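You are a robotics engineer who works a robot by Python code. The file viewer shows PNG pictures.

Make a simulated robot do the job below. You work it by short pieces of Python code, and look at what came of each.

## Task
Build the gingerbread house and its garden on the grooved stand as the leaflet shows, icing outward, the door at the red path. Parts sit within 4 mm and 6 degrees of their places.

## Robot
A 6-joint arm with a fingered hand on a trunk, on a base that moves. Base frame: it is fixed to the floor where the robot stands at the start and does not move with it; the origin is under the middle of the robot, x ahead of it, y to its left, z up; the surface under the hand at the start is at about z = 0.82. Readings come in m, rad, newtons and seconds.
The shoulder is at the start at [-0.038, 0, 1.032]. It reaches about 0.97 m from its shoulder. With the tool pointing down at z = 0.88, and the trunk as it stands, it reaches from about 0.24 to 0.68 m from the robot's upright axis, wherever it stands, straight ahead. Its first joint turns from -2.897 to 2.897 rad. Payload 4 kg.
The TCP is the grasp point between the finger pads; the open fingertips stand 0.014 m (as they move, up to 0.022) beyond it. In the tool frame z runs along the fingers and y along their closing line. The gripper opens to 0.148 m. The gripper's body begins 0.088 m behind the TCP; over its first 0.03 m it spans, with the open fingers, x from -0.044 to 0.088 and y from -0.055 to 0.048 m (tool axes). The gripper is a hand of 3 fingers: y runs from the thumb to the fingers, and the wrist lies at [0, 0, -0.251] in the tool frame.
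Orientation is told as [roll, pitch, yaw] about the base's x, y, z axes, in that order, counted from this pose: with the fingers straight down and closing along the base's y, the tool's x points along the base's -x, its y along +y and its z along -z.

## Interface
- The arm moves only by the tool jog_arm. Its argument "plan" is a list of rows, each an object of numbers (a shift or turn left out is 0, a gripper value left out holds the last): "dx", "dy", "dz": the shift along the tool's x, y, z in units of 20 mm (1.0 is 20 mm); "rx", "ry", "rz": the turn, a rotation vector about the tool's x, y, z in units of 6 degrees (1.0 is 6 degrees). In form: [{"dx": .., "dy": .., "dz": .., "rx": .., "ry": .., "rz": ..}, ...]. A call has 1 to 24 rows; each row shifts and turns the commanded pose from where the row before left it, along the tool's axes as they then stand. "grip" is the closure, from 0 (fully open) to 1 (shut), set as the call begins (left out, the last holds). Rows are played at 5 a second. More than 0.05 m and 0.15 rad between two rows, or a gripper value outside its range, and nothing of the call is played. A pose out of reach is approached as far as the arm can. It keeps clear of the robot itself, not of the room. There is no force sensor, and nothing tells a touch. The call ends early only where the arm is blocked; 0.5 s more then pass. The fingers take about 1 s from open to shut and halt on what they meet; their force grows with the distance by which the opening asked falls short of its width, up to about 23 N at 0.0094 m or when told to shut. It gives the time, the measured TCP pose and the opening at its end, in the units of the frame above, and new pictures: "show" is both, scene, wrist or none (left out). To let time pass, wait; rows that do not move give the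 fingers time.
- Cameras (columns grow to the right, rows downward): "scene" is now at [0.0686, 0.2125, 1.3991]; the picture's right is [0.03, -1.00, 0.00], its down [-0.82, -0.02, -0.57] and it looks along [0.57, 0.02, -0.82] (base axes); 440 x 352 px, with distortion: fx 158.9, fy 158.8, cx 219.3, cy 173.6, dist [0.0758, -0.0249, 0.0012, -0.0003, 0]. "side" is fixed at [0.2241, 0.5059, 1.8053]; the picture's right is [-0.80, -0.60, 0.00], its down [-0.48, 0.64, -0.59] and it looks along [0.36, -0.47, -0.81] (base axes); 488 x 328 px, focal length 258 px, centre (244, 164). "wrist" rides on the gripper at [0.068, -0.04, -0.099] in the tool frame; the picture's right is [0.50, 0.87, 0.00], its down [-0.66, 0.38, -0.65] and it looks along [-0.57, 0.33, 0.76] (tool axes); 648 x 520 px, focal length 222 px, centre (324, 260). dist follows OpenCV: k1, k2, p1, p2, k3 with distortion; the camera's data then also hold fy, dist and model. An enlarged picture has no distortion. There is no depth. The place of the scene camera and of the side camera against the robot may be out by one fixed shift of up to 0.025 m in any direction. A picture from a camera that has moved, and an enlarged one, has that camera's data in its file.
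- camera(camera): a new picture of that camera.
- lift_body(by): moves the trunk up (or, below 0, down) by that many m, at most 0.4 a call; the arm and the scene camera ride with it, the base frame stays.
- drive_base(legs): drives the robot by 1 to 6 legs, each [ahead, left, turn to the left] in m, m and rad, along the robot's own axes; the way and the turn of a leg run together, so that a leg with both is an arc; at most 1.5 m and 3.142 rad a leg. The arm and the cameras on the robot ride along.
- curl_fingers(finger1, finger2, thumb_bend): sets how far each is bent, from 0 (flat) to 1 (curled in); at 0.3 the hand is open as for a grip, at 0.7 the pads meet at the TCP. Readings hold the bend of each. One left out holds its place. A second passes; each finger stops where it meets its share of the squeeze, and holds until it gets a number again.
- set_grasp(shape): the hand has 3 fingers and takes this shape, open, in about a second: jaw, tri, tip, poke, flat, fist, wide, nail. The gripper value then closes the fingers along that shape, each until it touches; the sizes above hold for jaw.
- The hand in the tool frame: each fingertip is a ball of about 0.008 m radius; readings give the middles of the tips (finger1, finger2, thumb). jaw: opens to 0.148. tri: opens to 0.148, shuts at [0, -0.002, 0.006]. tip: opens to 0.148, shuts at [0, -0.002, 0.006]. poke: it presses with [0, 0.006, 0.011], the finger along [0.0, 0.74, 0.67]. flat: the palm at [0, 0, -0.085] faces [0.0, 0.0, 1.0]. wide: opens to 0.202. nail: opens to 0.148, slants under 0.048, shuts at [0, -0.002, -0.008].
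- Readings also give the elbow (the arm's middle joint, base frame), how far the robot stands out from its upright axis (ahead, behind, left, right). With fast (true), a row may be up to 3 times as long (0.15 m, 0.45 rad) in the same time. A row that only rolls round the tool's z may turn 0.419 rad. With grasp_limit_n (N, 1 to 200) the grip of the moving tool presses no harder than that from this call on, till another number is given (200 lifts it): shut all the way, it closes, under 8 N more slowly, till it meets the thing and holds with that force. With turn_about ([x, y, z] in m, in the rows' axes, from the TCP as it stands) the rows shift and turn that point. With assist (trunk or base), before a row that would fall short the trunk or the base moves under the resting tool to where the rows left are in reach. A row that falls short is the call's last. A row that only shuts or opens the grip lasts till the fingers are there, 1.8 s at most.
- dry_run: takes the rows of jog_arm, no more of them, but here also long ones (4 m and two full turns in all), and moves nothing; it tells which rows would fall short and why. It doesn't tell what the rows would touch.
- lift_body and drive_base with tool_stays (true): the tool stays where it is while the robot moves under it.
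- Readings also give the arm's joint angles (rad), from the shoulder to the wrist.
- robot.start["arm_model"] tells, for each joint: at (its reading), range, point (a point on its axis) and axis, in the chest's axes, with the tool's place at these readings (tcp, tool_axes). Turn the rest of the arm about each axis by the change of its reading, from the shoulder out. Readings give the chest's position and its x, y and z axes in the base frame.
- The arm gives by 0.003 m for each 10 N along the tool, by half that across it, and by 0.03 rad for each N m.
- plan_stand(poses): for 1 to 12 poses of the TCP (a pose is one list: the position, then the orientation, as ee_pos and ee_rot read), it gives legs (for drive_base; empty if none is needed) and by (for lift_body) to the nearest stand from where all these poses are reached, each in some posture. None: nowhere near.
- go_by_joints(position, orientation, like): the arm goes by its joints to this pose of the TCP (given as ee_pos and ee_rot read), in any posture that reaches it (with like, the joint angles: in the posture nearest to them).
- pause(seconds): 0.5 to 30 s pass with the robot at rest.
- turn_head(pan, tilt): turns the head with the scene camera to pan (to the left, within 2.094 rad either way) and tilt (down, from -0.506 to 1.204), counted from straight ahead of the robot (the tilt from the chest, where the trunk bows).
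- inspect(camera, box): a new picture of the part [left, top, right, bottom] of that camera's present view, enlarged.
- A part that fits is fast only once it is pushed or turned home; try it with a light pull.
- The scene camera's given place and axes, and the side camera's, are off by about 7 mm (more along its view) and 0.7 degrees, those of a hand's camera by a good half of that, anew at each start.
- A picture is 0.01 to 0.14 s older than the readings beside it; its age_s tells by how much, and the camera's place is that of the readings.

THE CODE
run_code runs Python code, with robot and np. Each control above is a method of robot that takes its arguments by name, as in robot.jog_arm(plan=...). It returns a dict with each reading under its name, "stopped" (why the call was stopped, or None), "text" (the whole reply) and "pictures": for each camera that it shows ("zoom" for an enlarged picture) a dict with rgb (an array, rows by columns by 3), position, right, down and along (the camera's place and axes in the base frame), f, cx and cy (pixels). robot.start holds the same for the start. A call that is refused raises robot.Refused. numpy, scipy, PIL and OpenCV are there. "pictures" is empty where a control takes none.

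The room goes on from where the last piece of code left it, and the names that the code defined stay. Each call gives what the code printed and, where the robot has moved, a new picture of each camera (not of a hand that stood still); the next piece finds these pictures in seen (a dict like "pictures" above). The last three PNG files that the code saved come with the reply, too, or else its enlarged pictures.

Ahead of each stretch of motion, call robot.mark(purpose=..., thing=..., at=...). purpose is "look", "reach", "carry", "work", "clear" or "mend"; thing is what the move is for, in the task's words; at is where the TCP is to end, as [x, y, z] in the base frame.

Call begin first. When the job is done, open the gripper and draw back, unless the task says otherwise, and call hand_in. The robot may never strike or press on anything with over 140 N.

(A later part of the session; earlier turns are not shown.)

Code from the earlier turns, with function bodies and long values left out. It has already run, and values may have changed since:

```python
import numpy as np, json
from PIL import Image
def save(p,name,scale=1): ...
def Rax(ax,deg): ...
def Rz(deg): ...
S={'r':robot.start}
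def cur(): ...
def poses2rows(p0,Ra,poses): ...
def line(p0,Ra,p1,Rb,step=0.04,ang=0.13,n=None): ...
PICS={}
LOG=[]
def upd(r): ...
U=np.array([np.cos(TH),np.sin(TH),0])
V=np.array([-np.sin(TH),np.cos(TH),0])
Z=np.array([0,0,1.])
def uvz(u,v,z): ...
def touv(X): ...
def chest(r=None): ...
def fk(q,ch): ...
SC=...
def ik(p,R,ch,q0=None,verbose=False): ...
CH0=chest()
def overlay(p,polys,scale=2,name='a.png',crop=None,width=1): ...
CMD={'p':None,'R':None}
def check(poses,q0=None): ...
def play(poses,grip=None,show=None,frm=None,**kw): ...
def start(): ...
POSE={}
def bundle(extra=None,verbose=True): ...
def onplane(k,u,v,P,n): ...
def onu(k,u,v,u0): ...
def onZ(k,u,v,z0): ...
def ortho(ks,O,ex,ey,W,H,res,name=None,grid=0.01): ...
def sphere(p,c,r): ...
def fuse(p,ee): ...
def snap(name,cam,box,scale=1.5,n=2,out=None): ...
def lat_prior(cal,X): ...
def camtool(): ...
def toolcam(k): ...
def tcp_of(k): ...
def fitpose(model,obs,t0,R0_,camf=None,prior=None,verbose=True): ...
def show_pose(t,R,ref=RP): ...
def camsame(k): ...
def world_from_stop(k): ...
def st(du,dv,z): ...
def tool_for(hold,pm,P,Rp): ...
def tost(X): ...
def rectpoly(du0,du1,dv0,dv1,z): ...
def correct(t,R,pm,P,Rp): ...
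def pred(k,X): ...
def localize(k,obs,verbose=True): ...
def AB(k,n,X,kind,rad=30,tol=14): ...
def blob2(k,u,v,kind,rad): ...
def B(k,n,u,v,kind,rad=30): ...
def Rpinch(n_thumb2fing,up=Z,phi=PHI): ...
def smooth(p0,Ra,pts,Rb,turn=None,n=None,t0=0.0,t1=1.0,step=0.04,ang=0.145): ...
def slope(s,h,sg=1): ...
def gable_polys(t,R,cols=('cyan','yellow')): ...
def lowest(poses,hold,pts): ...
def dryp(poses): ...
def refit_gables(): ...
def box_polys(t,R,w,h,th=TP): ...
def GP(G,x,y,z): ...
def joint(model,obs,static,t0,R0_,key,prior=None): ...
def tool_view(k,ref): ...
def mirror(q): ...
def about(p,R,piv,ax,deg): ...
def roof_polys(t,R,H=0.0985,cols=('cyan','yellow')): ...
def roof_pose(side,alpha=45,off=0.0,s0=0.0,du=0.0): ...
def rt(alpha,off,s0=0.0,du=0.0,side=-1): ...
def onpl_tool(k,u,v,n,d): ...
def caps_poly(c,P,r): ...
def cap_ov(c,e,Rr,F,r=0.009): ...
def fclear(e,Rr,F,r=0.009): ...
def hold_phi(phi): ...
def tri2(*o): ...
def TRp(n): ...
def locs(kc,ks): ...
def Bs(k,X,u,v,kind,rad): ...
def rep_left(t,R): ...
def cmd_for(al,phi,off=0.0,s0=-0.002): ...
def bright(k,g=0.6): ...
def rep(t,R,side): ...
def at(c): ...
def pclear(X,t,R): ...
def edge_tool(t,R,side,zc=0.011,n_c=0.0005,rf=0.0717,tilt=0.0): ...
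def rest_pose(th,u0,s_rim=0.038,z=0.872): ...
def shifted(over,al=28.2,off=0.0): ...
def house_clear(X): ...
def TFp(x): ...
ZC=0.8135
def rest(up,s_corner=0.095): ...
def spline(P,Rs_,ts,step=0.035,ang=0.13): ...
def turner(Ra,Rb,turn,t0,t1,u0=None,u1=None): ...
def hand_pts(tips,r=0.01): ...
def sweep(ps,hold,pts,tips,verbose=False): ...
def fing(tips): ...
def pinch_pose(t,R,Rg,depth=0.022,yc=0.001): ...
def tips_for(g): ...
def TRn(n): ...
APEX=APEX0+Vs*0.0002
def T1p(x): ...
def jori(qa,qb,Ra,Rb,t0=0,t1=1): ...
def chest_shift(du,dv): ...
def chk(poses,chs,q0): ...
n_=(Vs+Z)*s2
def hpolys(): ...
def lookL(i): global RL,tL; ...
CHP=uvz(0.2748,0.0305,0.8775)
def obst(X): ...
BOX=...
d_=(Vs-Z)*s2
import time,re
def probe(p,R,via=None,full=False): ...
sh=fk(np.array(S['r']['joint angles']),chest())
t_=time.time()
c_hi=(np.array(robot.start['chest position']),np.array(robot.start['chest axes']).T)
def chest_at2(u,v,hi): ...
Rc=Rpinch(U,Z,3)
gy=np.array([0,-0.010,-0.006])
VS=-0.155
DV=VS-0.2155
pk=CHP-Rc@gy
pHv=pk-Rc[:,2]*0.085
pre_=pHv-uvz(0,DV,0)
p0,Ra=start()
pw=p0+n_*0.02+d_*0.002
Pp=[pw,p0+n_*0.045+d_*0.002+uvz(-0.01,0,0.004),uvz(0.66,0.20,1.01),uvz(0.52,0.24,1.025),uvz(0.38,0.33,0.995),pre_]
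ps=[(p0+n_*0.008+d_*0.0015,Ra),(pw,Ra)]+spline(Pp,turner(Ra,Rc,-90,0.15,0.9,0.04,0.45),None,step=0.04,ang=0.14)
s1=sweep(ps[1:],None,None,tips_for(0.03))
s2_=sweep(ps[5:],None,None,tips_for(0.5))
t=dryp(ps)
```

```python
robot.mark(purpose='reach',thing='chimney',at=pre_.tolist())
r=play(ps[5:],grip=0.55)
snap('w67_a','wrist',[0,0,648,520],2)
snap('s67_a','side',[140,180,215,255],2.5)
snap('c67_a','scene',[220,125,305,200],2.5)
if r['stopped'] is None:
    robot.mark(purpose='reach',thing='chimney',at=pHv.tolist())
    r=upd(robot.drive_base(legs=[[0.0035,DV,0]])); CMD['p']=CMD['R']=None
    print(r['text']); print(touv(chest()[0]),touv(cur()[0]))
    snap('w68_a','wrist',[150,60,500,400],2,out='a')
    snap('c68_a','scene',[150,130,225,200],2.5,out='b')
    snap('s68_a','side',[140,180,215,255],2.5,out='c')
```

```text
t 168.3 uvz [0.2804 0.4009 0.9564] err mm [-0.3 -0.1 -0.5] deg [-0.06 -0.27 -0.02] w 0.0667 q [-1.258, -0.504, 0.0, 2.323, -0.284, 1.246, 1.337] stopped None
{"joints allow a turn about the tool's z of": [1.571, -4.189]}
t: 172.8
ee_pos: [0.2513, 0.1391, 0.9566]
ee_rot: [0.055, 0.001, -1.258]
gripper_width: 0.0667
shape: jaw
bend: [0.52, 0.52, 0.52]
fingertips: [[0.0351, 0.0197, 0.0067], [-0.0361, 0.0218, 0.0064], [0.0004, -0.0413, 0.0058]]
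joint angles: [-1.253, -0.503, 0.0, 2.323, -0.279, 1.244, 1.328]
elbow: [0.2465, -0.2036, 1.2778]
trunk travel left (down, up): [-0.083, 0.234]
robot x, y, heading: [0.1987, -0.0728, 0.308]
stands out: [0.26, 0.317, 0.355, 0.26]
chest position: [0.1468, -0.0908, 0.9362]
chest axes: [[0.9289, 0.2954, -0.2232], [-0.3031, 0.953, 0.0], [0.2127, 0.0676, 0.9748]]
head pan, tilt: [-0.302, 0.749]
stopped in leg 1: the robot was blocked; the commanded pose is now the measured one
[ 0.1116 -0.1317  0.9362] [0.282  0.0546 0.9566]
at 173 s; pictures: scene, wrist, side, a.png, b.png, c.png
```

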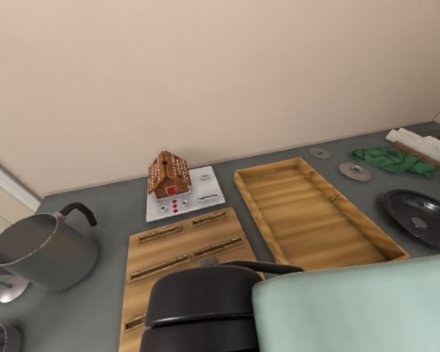

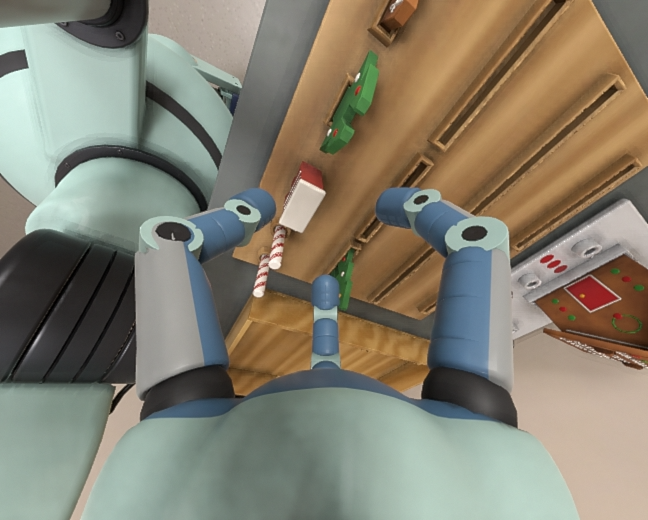

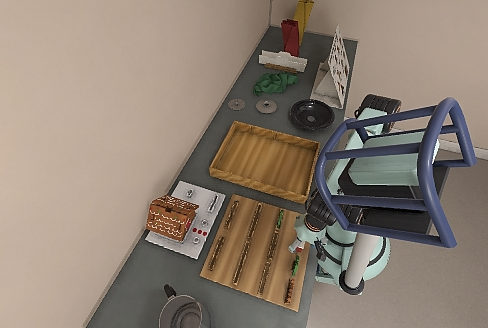

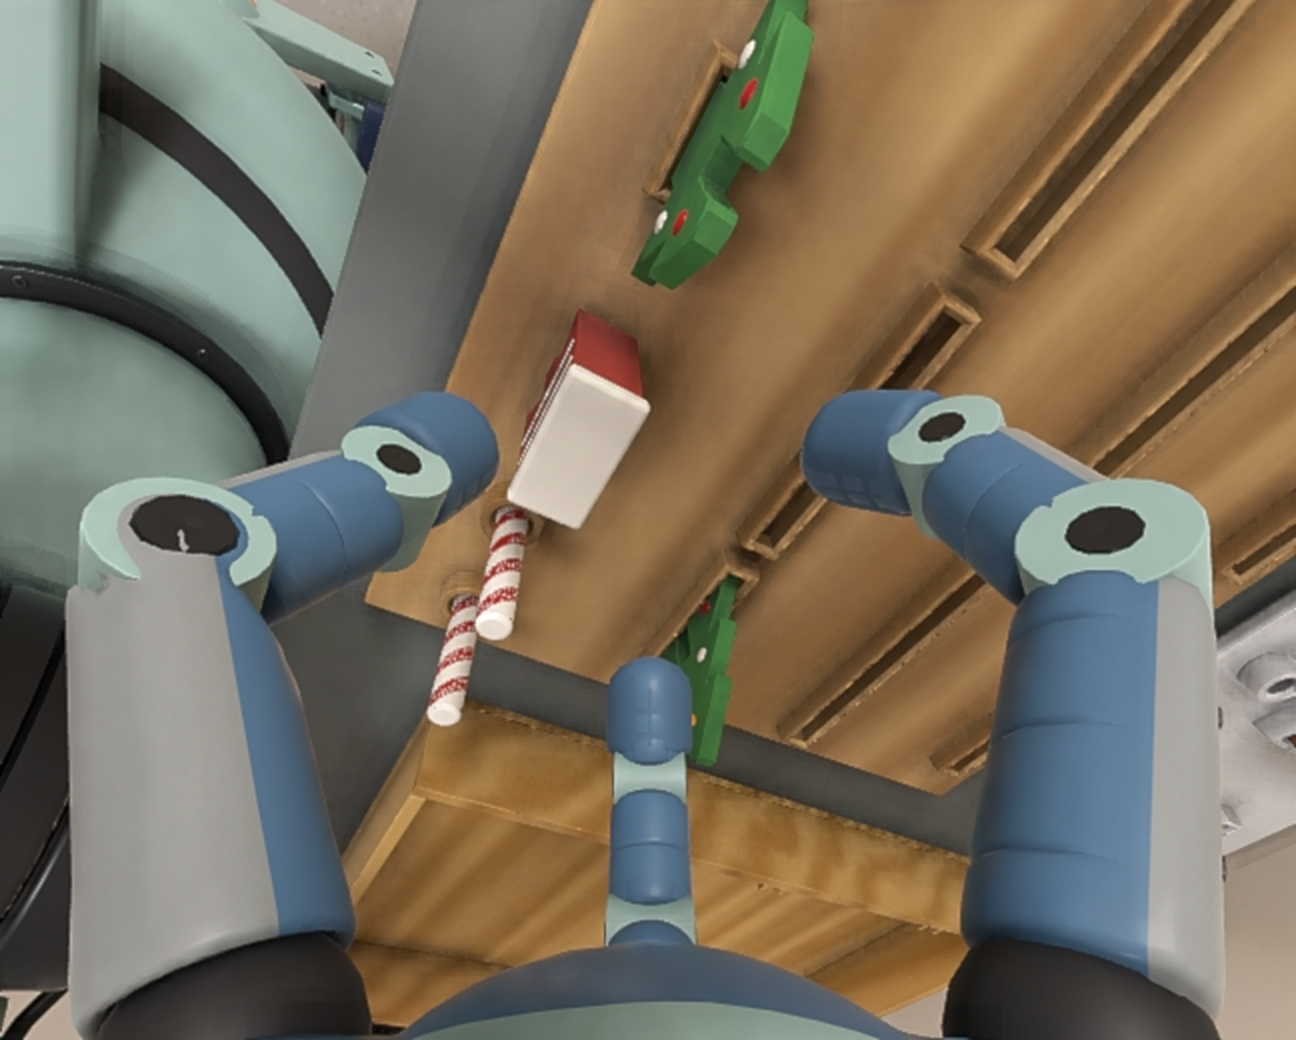

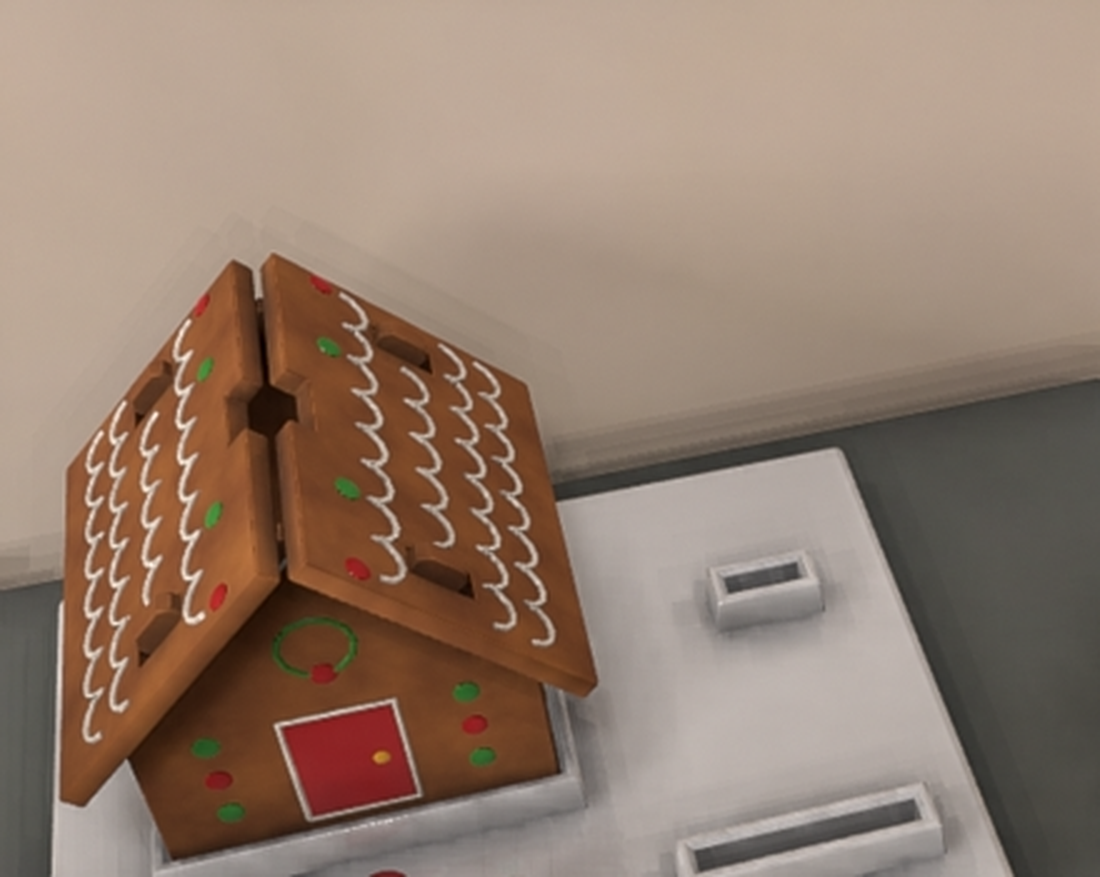

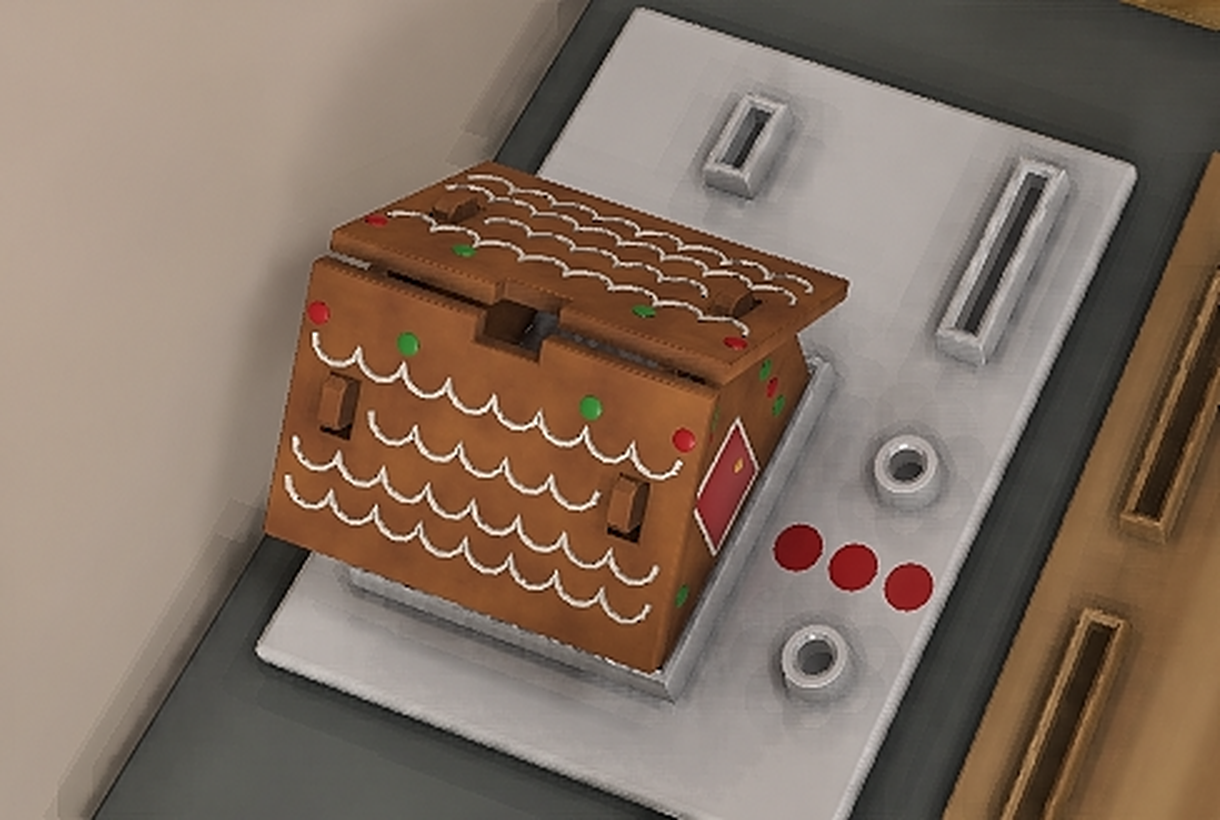

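```python
snap('s68_b','side',[290,130,420,300],2.5,out='a')
snap('w68_b','wrist',[0,0,300,300],2,out='b')
a=seen['side']['rgb'].astype(float); b=robot.start['pictures']['side']['rgb'].astype(float)
Image.fromarray(np.hstack([a[:200,200:370],b[:200,200:370]]).astype(np.uint8)).resize((1360,800),Image.LANCZOS).save('c.png')
```

```text
at 173 s; pictures: a.png, b.png, c.png
```

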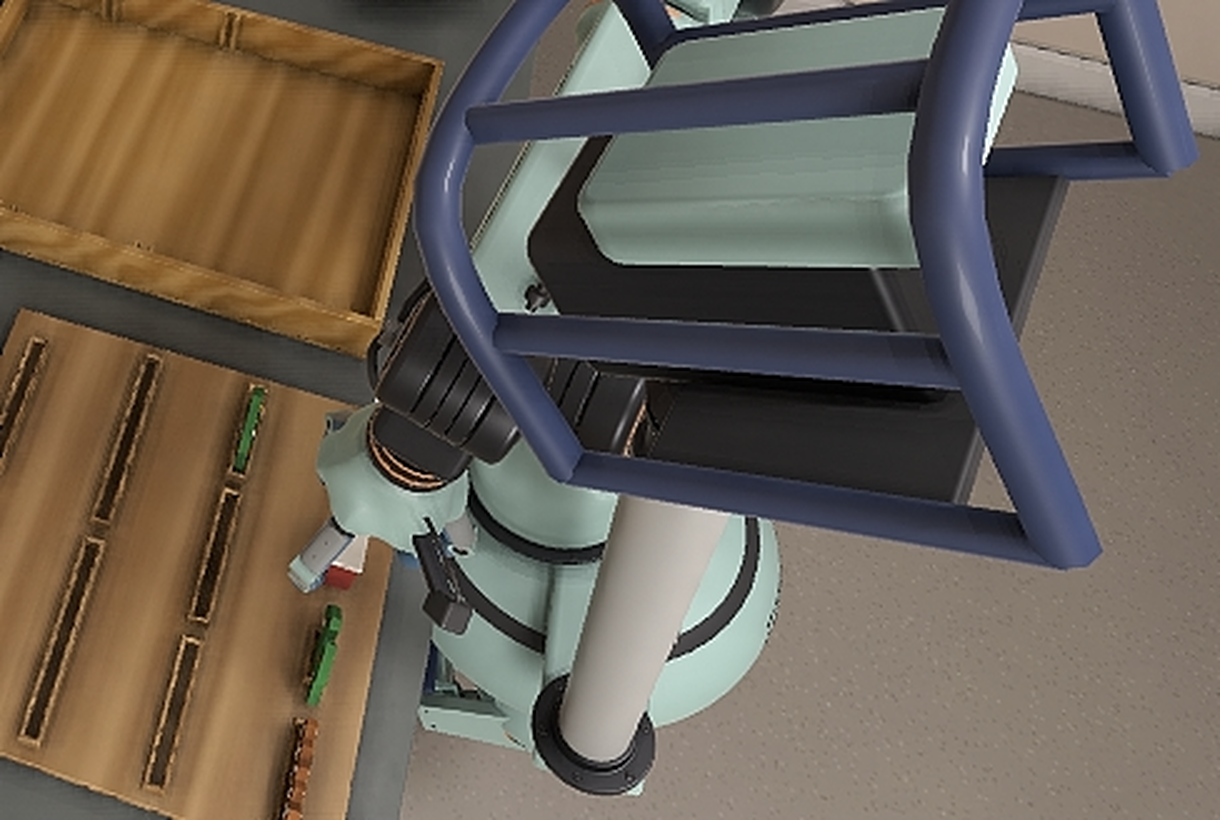

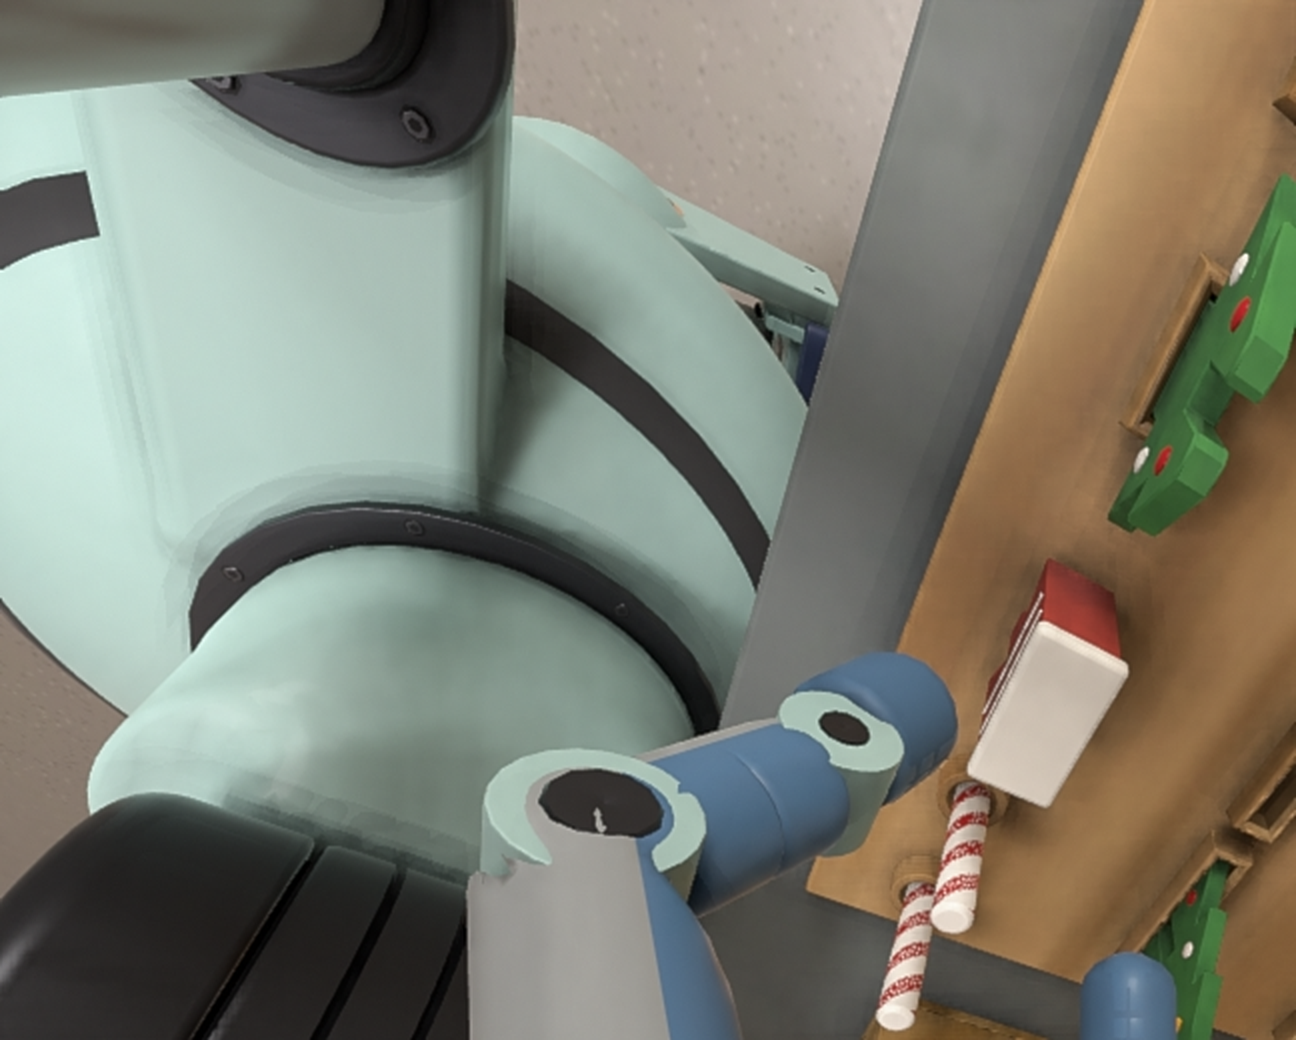

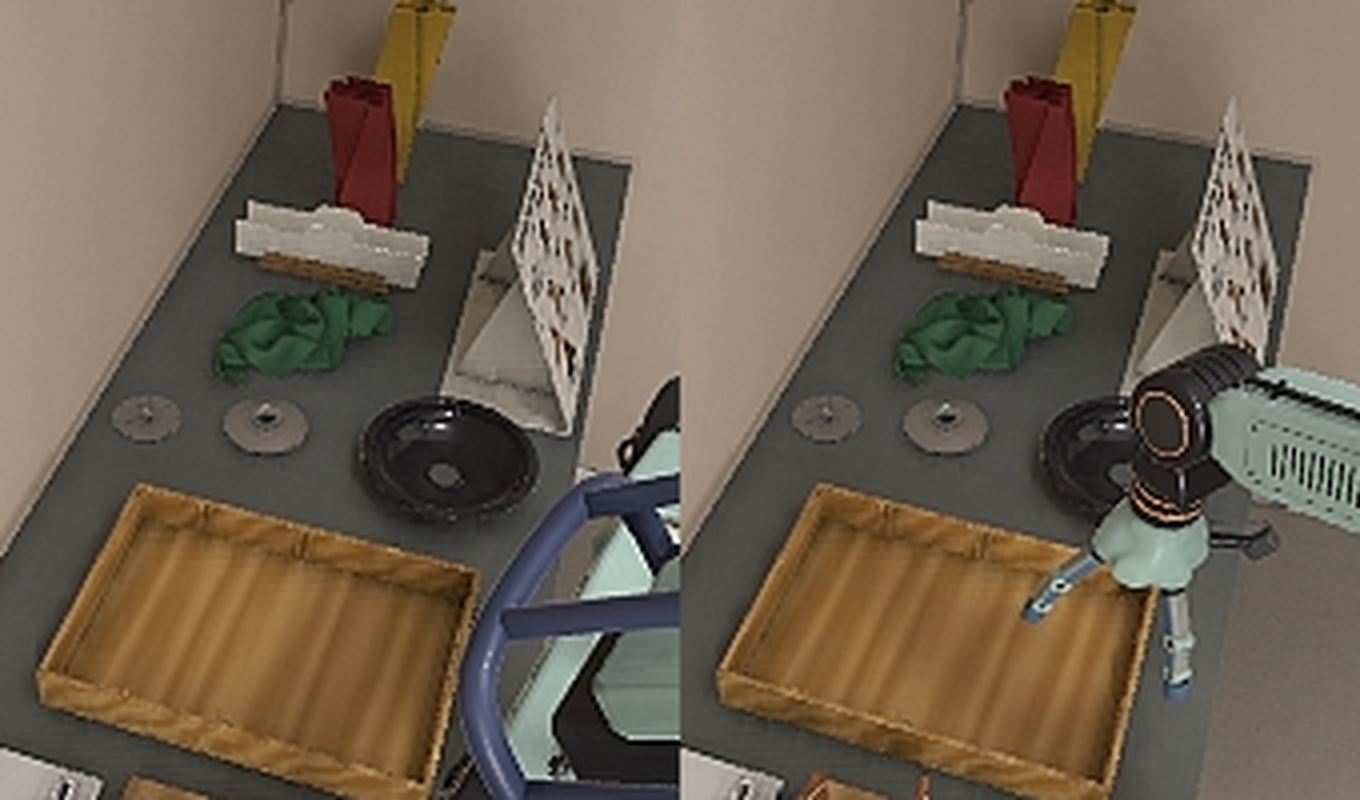

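```python
print([(i,l['t'],l['stopped']) for i,l in enumerate(LOG) if l['stopped']])
print([touv(np.array(l['chest position'])).round(4).tolist() for l in (LOG[3],LOG[4],LOG[5],LOG[20],LOG[-12],LOG[-2],LOG[-1])])
k='w68_b'
for a in [(918,0),(840,300),(770,545),(722,725)]: print('edge',touv(onplane(k,*a,Z*ZC,Z)))
k='w34_d'
for a in [(0,262),(100,545),(200,772)]: print('edge34',touv(onplane(k,*a,Z*ZC,Z)))
p=robot.start['pictures']['side']; PICS['S_']=p; SC['S_']=3; POSE['S_']=dict(cam='side',stop=-1)
for a in [(1073,125),(1020,440),(985,600),(960,740),(920,970)]: print('side',touv(onplane('S_',*a,Z*ZC,Z)))
k='w68_b'
c,Rch=chest(); print(touv(c),touv(Rch.T))
m=robot.start['arm_model']; print(str(m)[:600])
# rings of the trunk: radius about the first joint's axis as a function of an assumed depth
ax=Rch[:,2]
def ring(pts):
    best=[]
    for h in np.arange(-0.35,-0.05,0.002):
        X=np.array([onplane(k,*a,c+ax*h,ax) for a in pts]); r_=np.linalg.norm(X-(c+ax*h),axis=1); best.append((r_.std(),h,r_.mean()))
    return np.round(min(best),4)
print('flange',ring([(190,612),(235,545),(370,502),(480,515),(600,565),(680,635),(718,715)]))
print('band',ring([(0,185),(87,172),(507,280),(620,355),(710,455),(770,545)]))
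print('rim',ring([(0,605),(60,670),(125,715),(600,165),(700,260),(760,335),(808,405)]))
```

```text
[(89, 172.8, 'stopped in leg 1: the robot was blocked; the commanded pose is now the measured one')]
[[0.0782, 0.0611, 0.9375], [0.1112, 0.059, 0.9372], [0.1111, 0.059, 0.9371], [0.1112, 0.059, 0.9372], [0.1112, 0.059, 0.9371], [0.11, 0.2153, 0.9375], [0.1116, -0.1317, 0.9362]]
edge [0.1945 0.1339 0.8135]
edge [0.1946 0.0784 0.8135]
edge [0.1931 0.0125 0.8135]
edge [ 0.1927 -0.0546  0.8135]
edge34 [ 0.1941 -0.0392  0.8135]
edge34 [ 0.1891 -0.1522  0.8135]
edge34 [ 0.1884 -0.2973  0.8135]
side [ 0.1705 -1.6115  0.8135]
side [ 0.18   -0.5414  0.8135]
side [ 0.1939 -0.2162  0.8135]
side [0.1964 0.0005 0.8135]
side [0.1984 0.2702 0.8135]
[ 0.1116 -0.1317  0.9362] [[ 0.9747 -0.0061 -0.2232]
 [ 0.0062  1.      0.    ]
 [ 0.2232 -0.0014  0.9748]]
{'at': [0.31573, -0.02845, 0.0, 1.75528, 0.06074, 1.23849, -1.90136], 'range': [[-2.86234, 2.86234], [-1.46608, 2.05949], [0.0, 0.0], [0.03491, 2.56563], [-2.86234, 2.86234], [-2.00713, 2.00713], [-3.00197, 3.00197]], 'point': [[0.03, 0.0, -0.1675], [0.03, 0.0, 0.0], [0.027, 0.001, 0.1123], [0.056, -0.0085, 0.3753], [0.1655, -0.0443, 0.3957], [0.3861, -0.1163, 0.3592], [0.3991, -0.1164, 0.2904]], 'axis': [[0.0, 0.0, -1.0], [0.3105, 0.9506, 0.0], [0.0, 0.0, 0.0], [0.3105, 0.9506, 0.0], [0.939, -0.3068, -0.1555], [0.3189, 0.9459, 0.0599], [0.1847, -0.0001, -0.9828]], 'slides': [False, False, Fal
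flange [ 0.0186 -0.208   0.0766]
band [ 0.0008 -0.23    0.1416]
rim [ 0.0024 -0.268   0.1796]
at 173 s; pictures: none, as the robot has not moved
```

```python
cs=chest_shift(-0.007,0)
for phi in (2,):
  for lean in (15,20,25,30,35):
    Rc=Rax(U,-lean)@Rpinch(U,Z,phi)
    G=CHP-Z*0.020; gl=np.array([0,-0.010,0.0135])
    pk=G-Rc@gl; q,e=ik(pk,Rc,cs,[-1.1,-0.4,0,2.4,0,1.0,1.3])
    R2=Rz(180)@Rc; pl=APEX+Z*(0.0446-0.020+0.022)-R2@gl; q2,e2=ik(pl,R2,cs,[-0.2,0.5,0,0.7,0.4,1.6,-2.8]); q3,e3=ik(pl-Z*0.022,R2,cs,q2)
    print(phi,lean,touv(pk-Rc[:,2]*0.251).round(3),q.round(2),round(e,4),'|',q2.round(2),round(e2,4),q3.round(2))
```

```text
2 15 [0.276 0.099 1.113] [-1.18 -0.25  0.    2.42 -0.37  1.16  1.38] 0.0 | [-0.3   0.78  0.    0.21  0.21  1.88 -2.79] 0.0021 [-0.3   0.68  0.    0.48  0.2   1.72 -2.83]
2 20 [0.276 0.121 1.106] [-1.2  -0.18  0.    2.38 -0.38  1.22  1.42] 0.0 | [-0.26  0.67  0.    0.44  0.29  1.75 -2.84] 0.0 [-0.26  0.62  0.    0.61  0.29  1.64 -2.87]
2 25 [0.276 0.142 1.097] [-1.22 -0.11  0.    2.34 -0.39  1.28  1.45] 0.0 | [-0.23  0.61  0.    0.58  0.39  1.66 -2.89] 0.0 [-0.22  0.58  0.    0.71  0.38  1.58 -2.93]
2 30 [0.276 0.163 1.087] [-1.24 -0.04  0.    2.31 -0.4   1.34  1.47] 0.0 | [-0.19  0.57  0.    0.69  0.48  1.6  -2.95] 0.0 [-0.19  0.55  0.    0.78  0.48  1.53 -2.98]
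2 35 [0.276 0.182 1.074] [-1.25  0.03  0.    2.27 -0.41  1.4   1.49] 0.0 | [-0.15  0.55  0.    0.77  0.58  1.55 -3.01] 0.0 [-0.15  0.53  0.    0.85  0.58  1.49 -3.05]
at 173 s; pictures: none, as the robot has not moved
```

```python
CW,CD,CH_=0.0428,0.0213,0.0545
MC={'capFL':(-0.0116,0.0226,0),'capBL':(0.0116,0.0226,0),'capBR':(0.0116,-0.0226,0),'capFR':(-0.0116,-0.0226,0),'botFL':(-CD/2,CW/2,-CH_),'botBL':(CD/2,CW/2,-CH_),'botFR':(-CD/2,-CW/2,-CH_),'botBR':(CD/2,-CW/2,-CH_)}
MC={k:np.array(v) for k,v in MC.items()}; RU=np.c_[U,V,Z]
def chim_polys(t,R,col='cyan'):
    P=[([t+R@MC[n] for n in('capFL','capBL','capBR','capFR','capFL')],col)]
    for x in(-CD/2,CD/2): P.append(([t+R@np.array([x,y,z]) for y,z in[(CW/2,-0.006),(CW/2,-CH_),(0.0052,-CH_+0.0155),(0.0046,-CH_),(-0.0046,-CH_),(-0.0052,-CH_+0.0155),(-CW/2,-CH_),(-CW/2,-0.006)]],'yellow'))
    return P
k='w68_a'
oc=[(k,'capFL',573,368),(k,'capBL',647,407),(k,'capBR',577,526),(k,'capFR',510,497),(k,'botFL',578,310),(k,'botBL',637,336)]
tc,Rcm=fitpose(MC,oc,CHP,RU,prior=[.003,.003,.001,.003,.003,.05]); show_pose(tc,Rcm,RU)
robot.mark(purpose='mend',thing='chimney',at=(cur()[0]-U*0.007).tolist())
r=upd(robot.drive_base(legs=[[-0.007,0,0]])); CMD['p']=CMD['R']=None
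print(r['stopped'],touv(chest()[0]),touv(cur()[0]))
yawc=np.degrees(np.arctan2(Rcm[:,0]@V,Rcm[:,0]@U))
Rc=Rz(yawc)@Rax(U,-20)@Rpinch(U,Z,-5); gl=np.array([0,-0.0105,0.0135]); pk=tc-Z*0.023-Rc@gl
p0,Ra=start(); ph=pk+Z*0.042+V*0.006
ps=smooth(p0,Ra,[ph+Z*0.025+V*0.008,ph],Rc,step=0.02,ang=0.1)
bx=BOX.pop('chim'); print(len(ps),check(ps+[(pk,Rc)]),sweep(ps+[(pk,Rc)],None,None,tips_for(0.55))); t=dryp(ps+[(pk,Rc)]); print(t)
if 'every' in t:
    robot.mark(purpose='reach',thing='chimney',at=pk.tolist())
    r=play(ps)
    snap('w69_a','wrist',[150,60,500,400],2)
    overlay(bright('w69_a',0.8),chim_polys(tc,Rcm),2,'a.png')
```

```text
res [0.6, 0.6, 0.6, 0.7, 2.4, 0.5]
sd [0.43 0.45 0.96 0.17 0.17 0.63]
uvz [0.2749 0.031  0.8769] rot about u,v,z [-0.03 -0.02  0.61]
None [ 0.1048 -0.1317  0.9365] [0.2748 0.0542 0.9565]
4 {'err': 0.0, 'qmin': array([-1.21, -0.43,  0.  ,  2.26, -0.29,  1.22,  1.27]), 'qmax': array([-1.1 , -0.15,  0.  ,  2.34, -0.27,  1.36,  1.3 ]), 'qend': array([-1.1 , -0.15,  0.  ,  2.34, -0.29,  1.22,  1.28])} {'house': 329, 'pitcher': 266, 'low': -5, 'wall': 511, 'tray': 144, 'caneL': 25, 'caneR': 65, 'tree1': 17, 'fence': 61, 'tree2': 41}
every row is in reach

t 174.9 uvz [0.2863 0.0409 0.9076] err mm [-0.2 -0.5 -0.1] deg [-0.12  0.41  0.19] w 0.0667 q [-1.134, -0.197, 0.0, 2.258, -0.267, 1.358, 1.262] stopped None
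{"joints allow a turn about the tool's z of": [1.745, -4.189]}
at 175 s; pictures: scene, wrist, side, a.png
```

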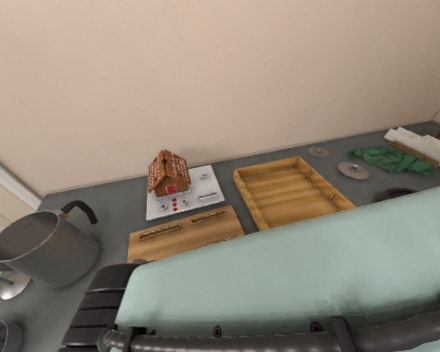

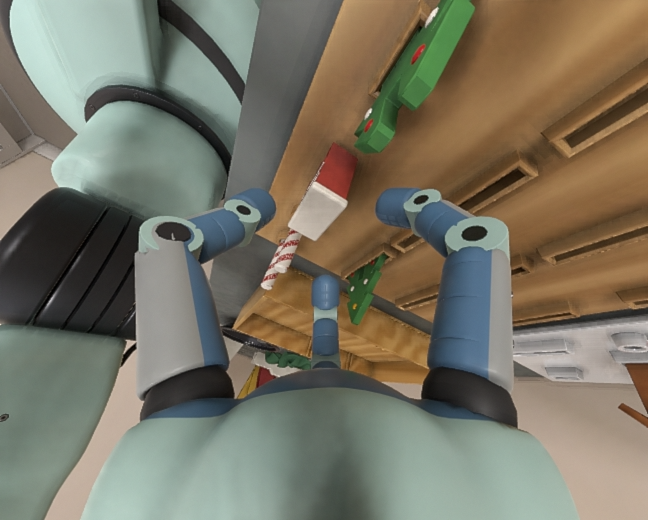

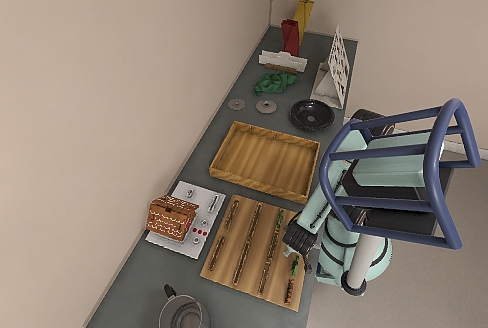

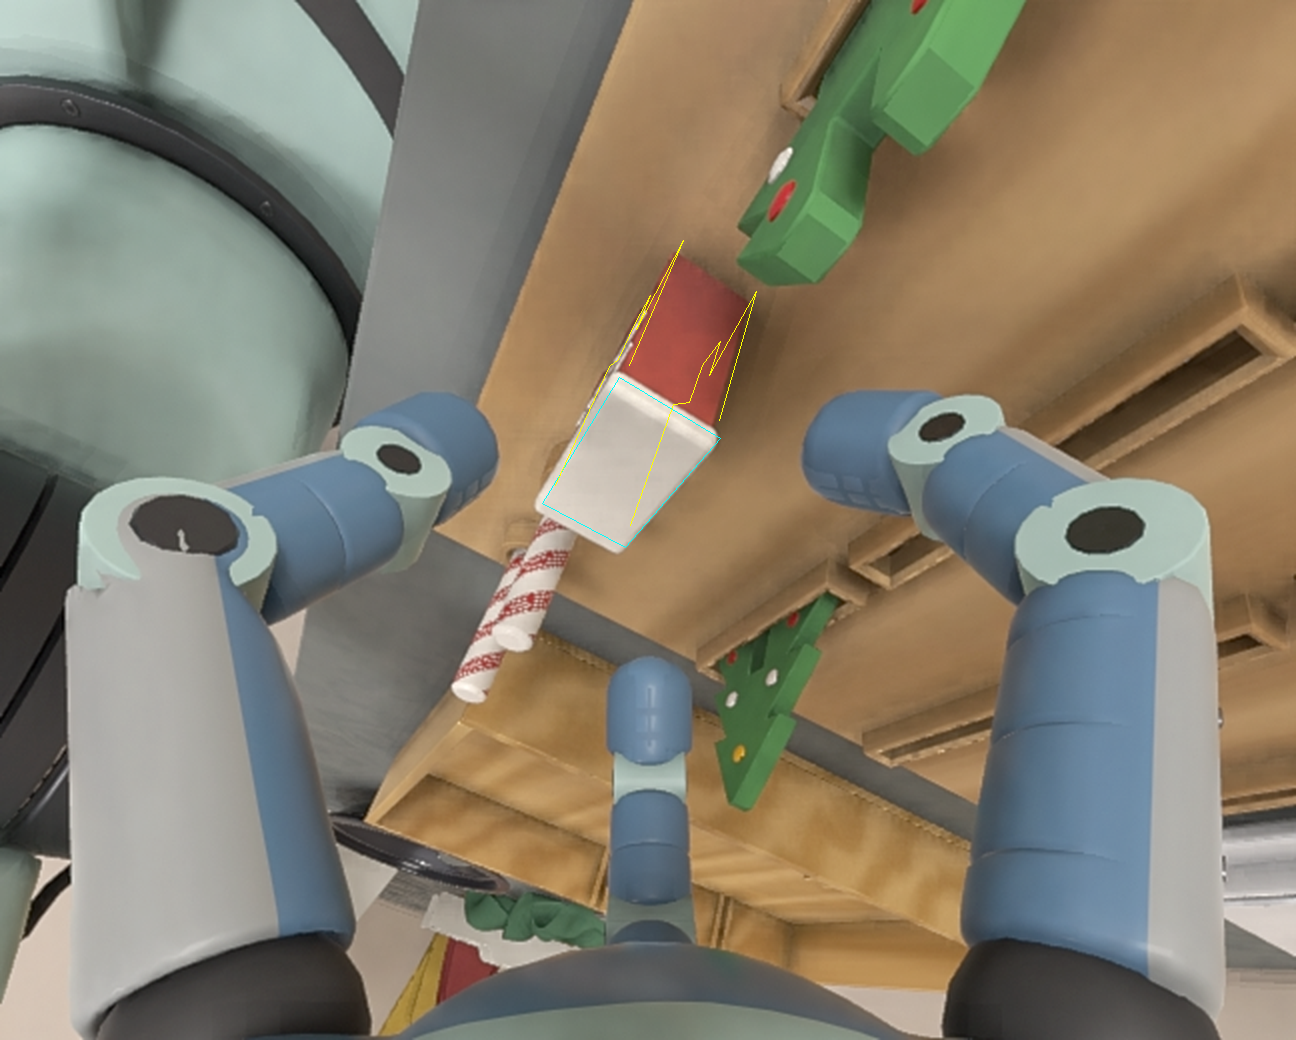

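```python
k='w69_a'
oc=[(k,'capFL',614,384),(k,'capBL',713,443),(k,'capBR',621,550),(k,'capFR',540,506),(k,'botFL',677,257),(k,'botBL',754,303)]
tc2,Rcm2=fitpose(MC,oc,tc,Rcm,prior=[.003,.003,.002,.003,.003,.02]); show_pose(tc2,Rcm2,RU)
p_,R_=tcp_of(k); print(touv(p_),touv(CMD['p']))
pk=tc2-Z*0.022-Rc@gl+(CMD['p']-p_)
p0,Ra=start(); ps=line(p0,Ra,pk,Rc,n=3)
robot.mark(purpose='reach',thing='chimney',at=pk.tolist())
r=play(ps)
snap('w70_a','wrist',[150,60,500,400],2)
p_,R_=tcp_of('w70_a'); print('chimney top in tool',R_.T@(tc2-p_))
overlay(bright('w70_a',0.8),chim_polys(tc2,Rcm2),2,'a.png')
```

```text
res [0.9, 1.1, 0.1, 0.4, 2.7, 2.3]
sd [0.5  0.81 0.97 0.17 0.19 0.48]
uvz [0.2752 0.027  0.875 ] rot about u,v,z [-0.11 -0.13  0.53]
[0.286  0.0412 0.9076] [0.2865 0.0414 0.9077]
t 175.9 uvz [0.2868 0.0323 0.8636] err mm [-0.4  0.7 -1.2] deg [-0.57 -0.02  0.12] w 0.0667 q [-1.096, -0.145, 0.0, 2.349, -0.3, 1.218, 1.278] stopped None
{"joints allow a turn about the tool's z of": [1.745, -4.189]}
chimney top in tool [-0.0091 -0.0127 -0.008 ]
at 176 s; pictures: scene, wrist, side, a.png
```

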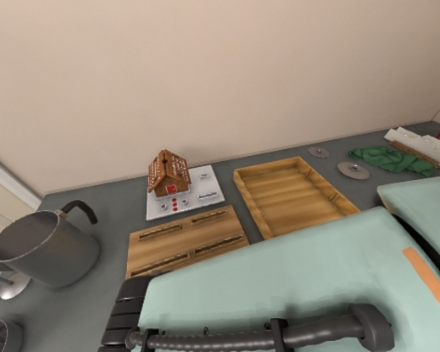

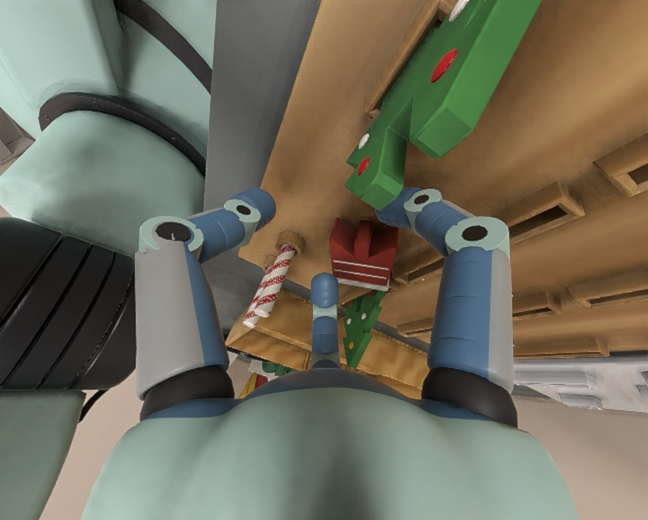

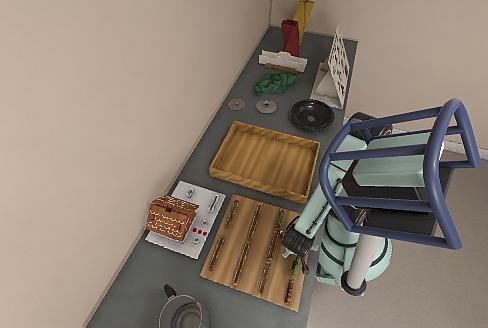

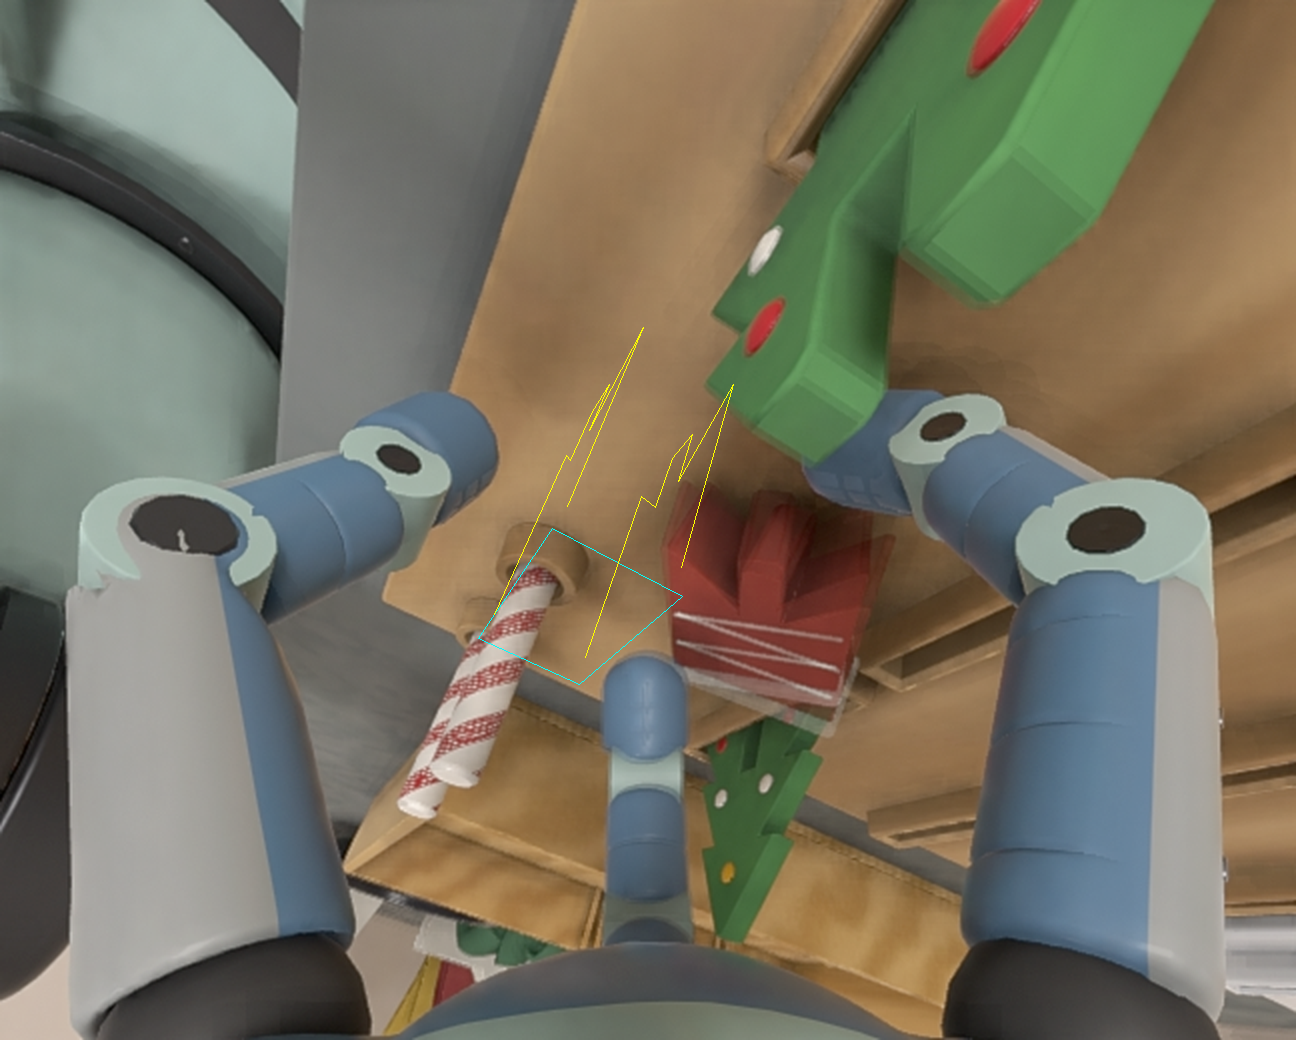

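```python
for l in LOG[-3:]: print({k:l[k] for k in('t','ee_pos','ee_rot','fingertips','chest position','joint angles','trunk travel left (down, up)')})
snap('w70_b','wrist',[230,150,470,370],2); save(bright('w70_b',0.7),'a.png',2)
snap('s70_a','side',[255,195,335,305],2.5); save(bright('s70_a',0.7),'b.png',2.5)
snap('w70_c','wrist',[0,0,648,520],2); save(bright('w70_c',0.7),'c.png',2)
```

```text
{'t': 173.7, 'ee_pos': [0.2446, 0.1365, 0.9565], 'ee_rot': [0.055, 0.001, -1.258], 'fingertips': [[0.0351, 0.0197, 0.0067], [-0.0361, 0.0218, 0.0064], [0.0004, -0.0413, 0.0058]], 'chest position': [0.1404, -0.0929, 0.9365], 'joint angles': [-1.253, -0.503, 0.0, 2.323, -0.279, 1.244, 1.328], 'trunk travel left (down, up)': [-0.083, 0.234]}
{'t': 174.9, 'ee_pos': [0.2596, 0.1274, 0.9076], 'ee_rot': [-0.095, -0.351, -1.24], 'fingertips': [[0.0351, 0.0197, 0.0067], [-0.0361, 0.0218, 0.0064], [0.0004, -0.0413, 0.0058]], 'chest position': [0.1402, -0.0932, 0.9364], 'joint angles': [-1.134, -0.197, 0.0, 2.258, -0.267, 1.358, 1.262], 'trunk travel left (down, up)': [-0.083, 0.234]}
{'t': 175.9, 'ee_pos': [0.2628, 0.1194, 0.8636], 'ee_rot': [-0.087, -0.359, -1.244], 'fingertips': [[0.0359, 0.0212, 0.0059], [-0.0375, 0.0197, 0.0063], [0.0004, -0.0413, 0.0058]], 'chest position': [0.1402, -0.0924, 0.9363], 'joint angles': [-1.096, -0.145, 0.0, 2.349, -0.3, 1.218, 1.278], 'trunk travel left (down, up)': [-0.083, 0.234]}
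at 176 s; pictures: a.png, b.png, c.png
```

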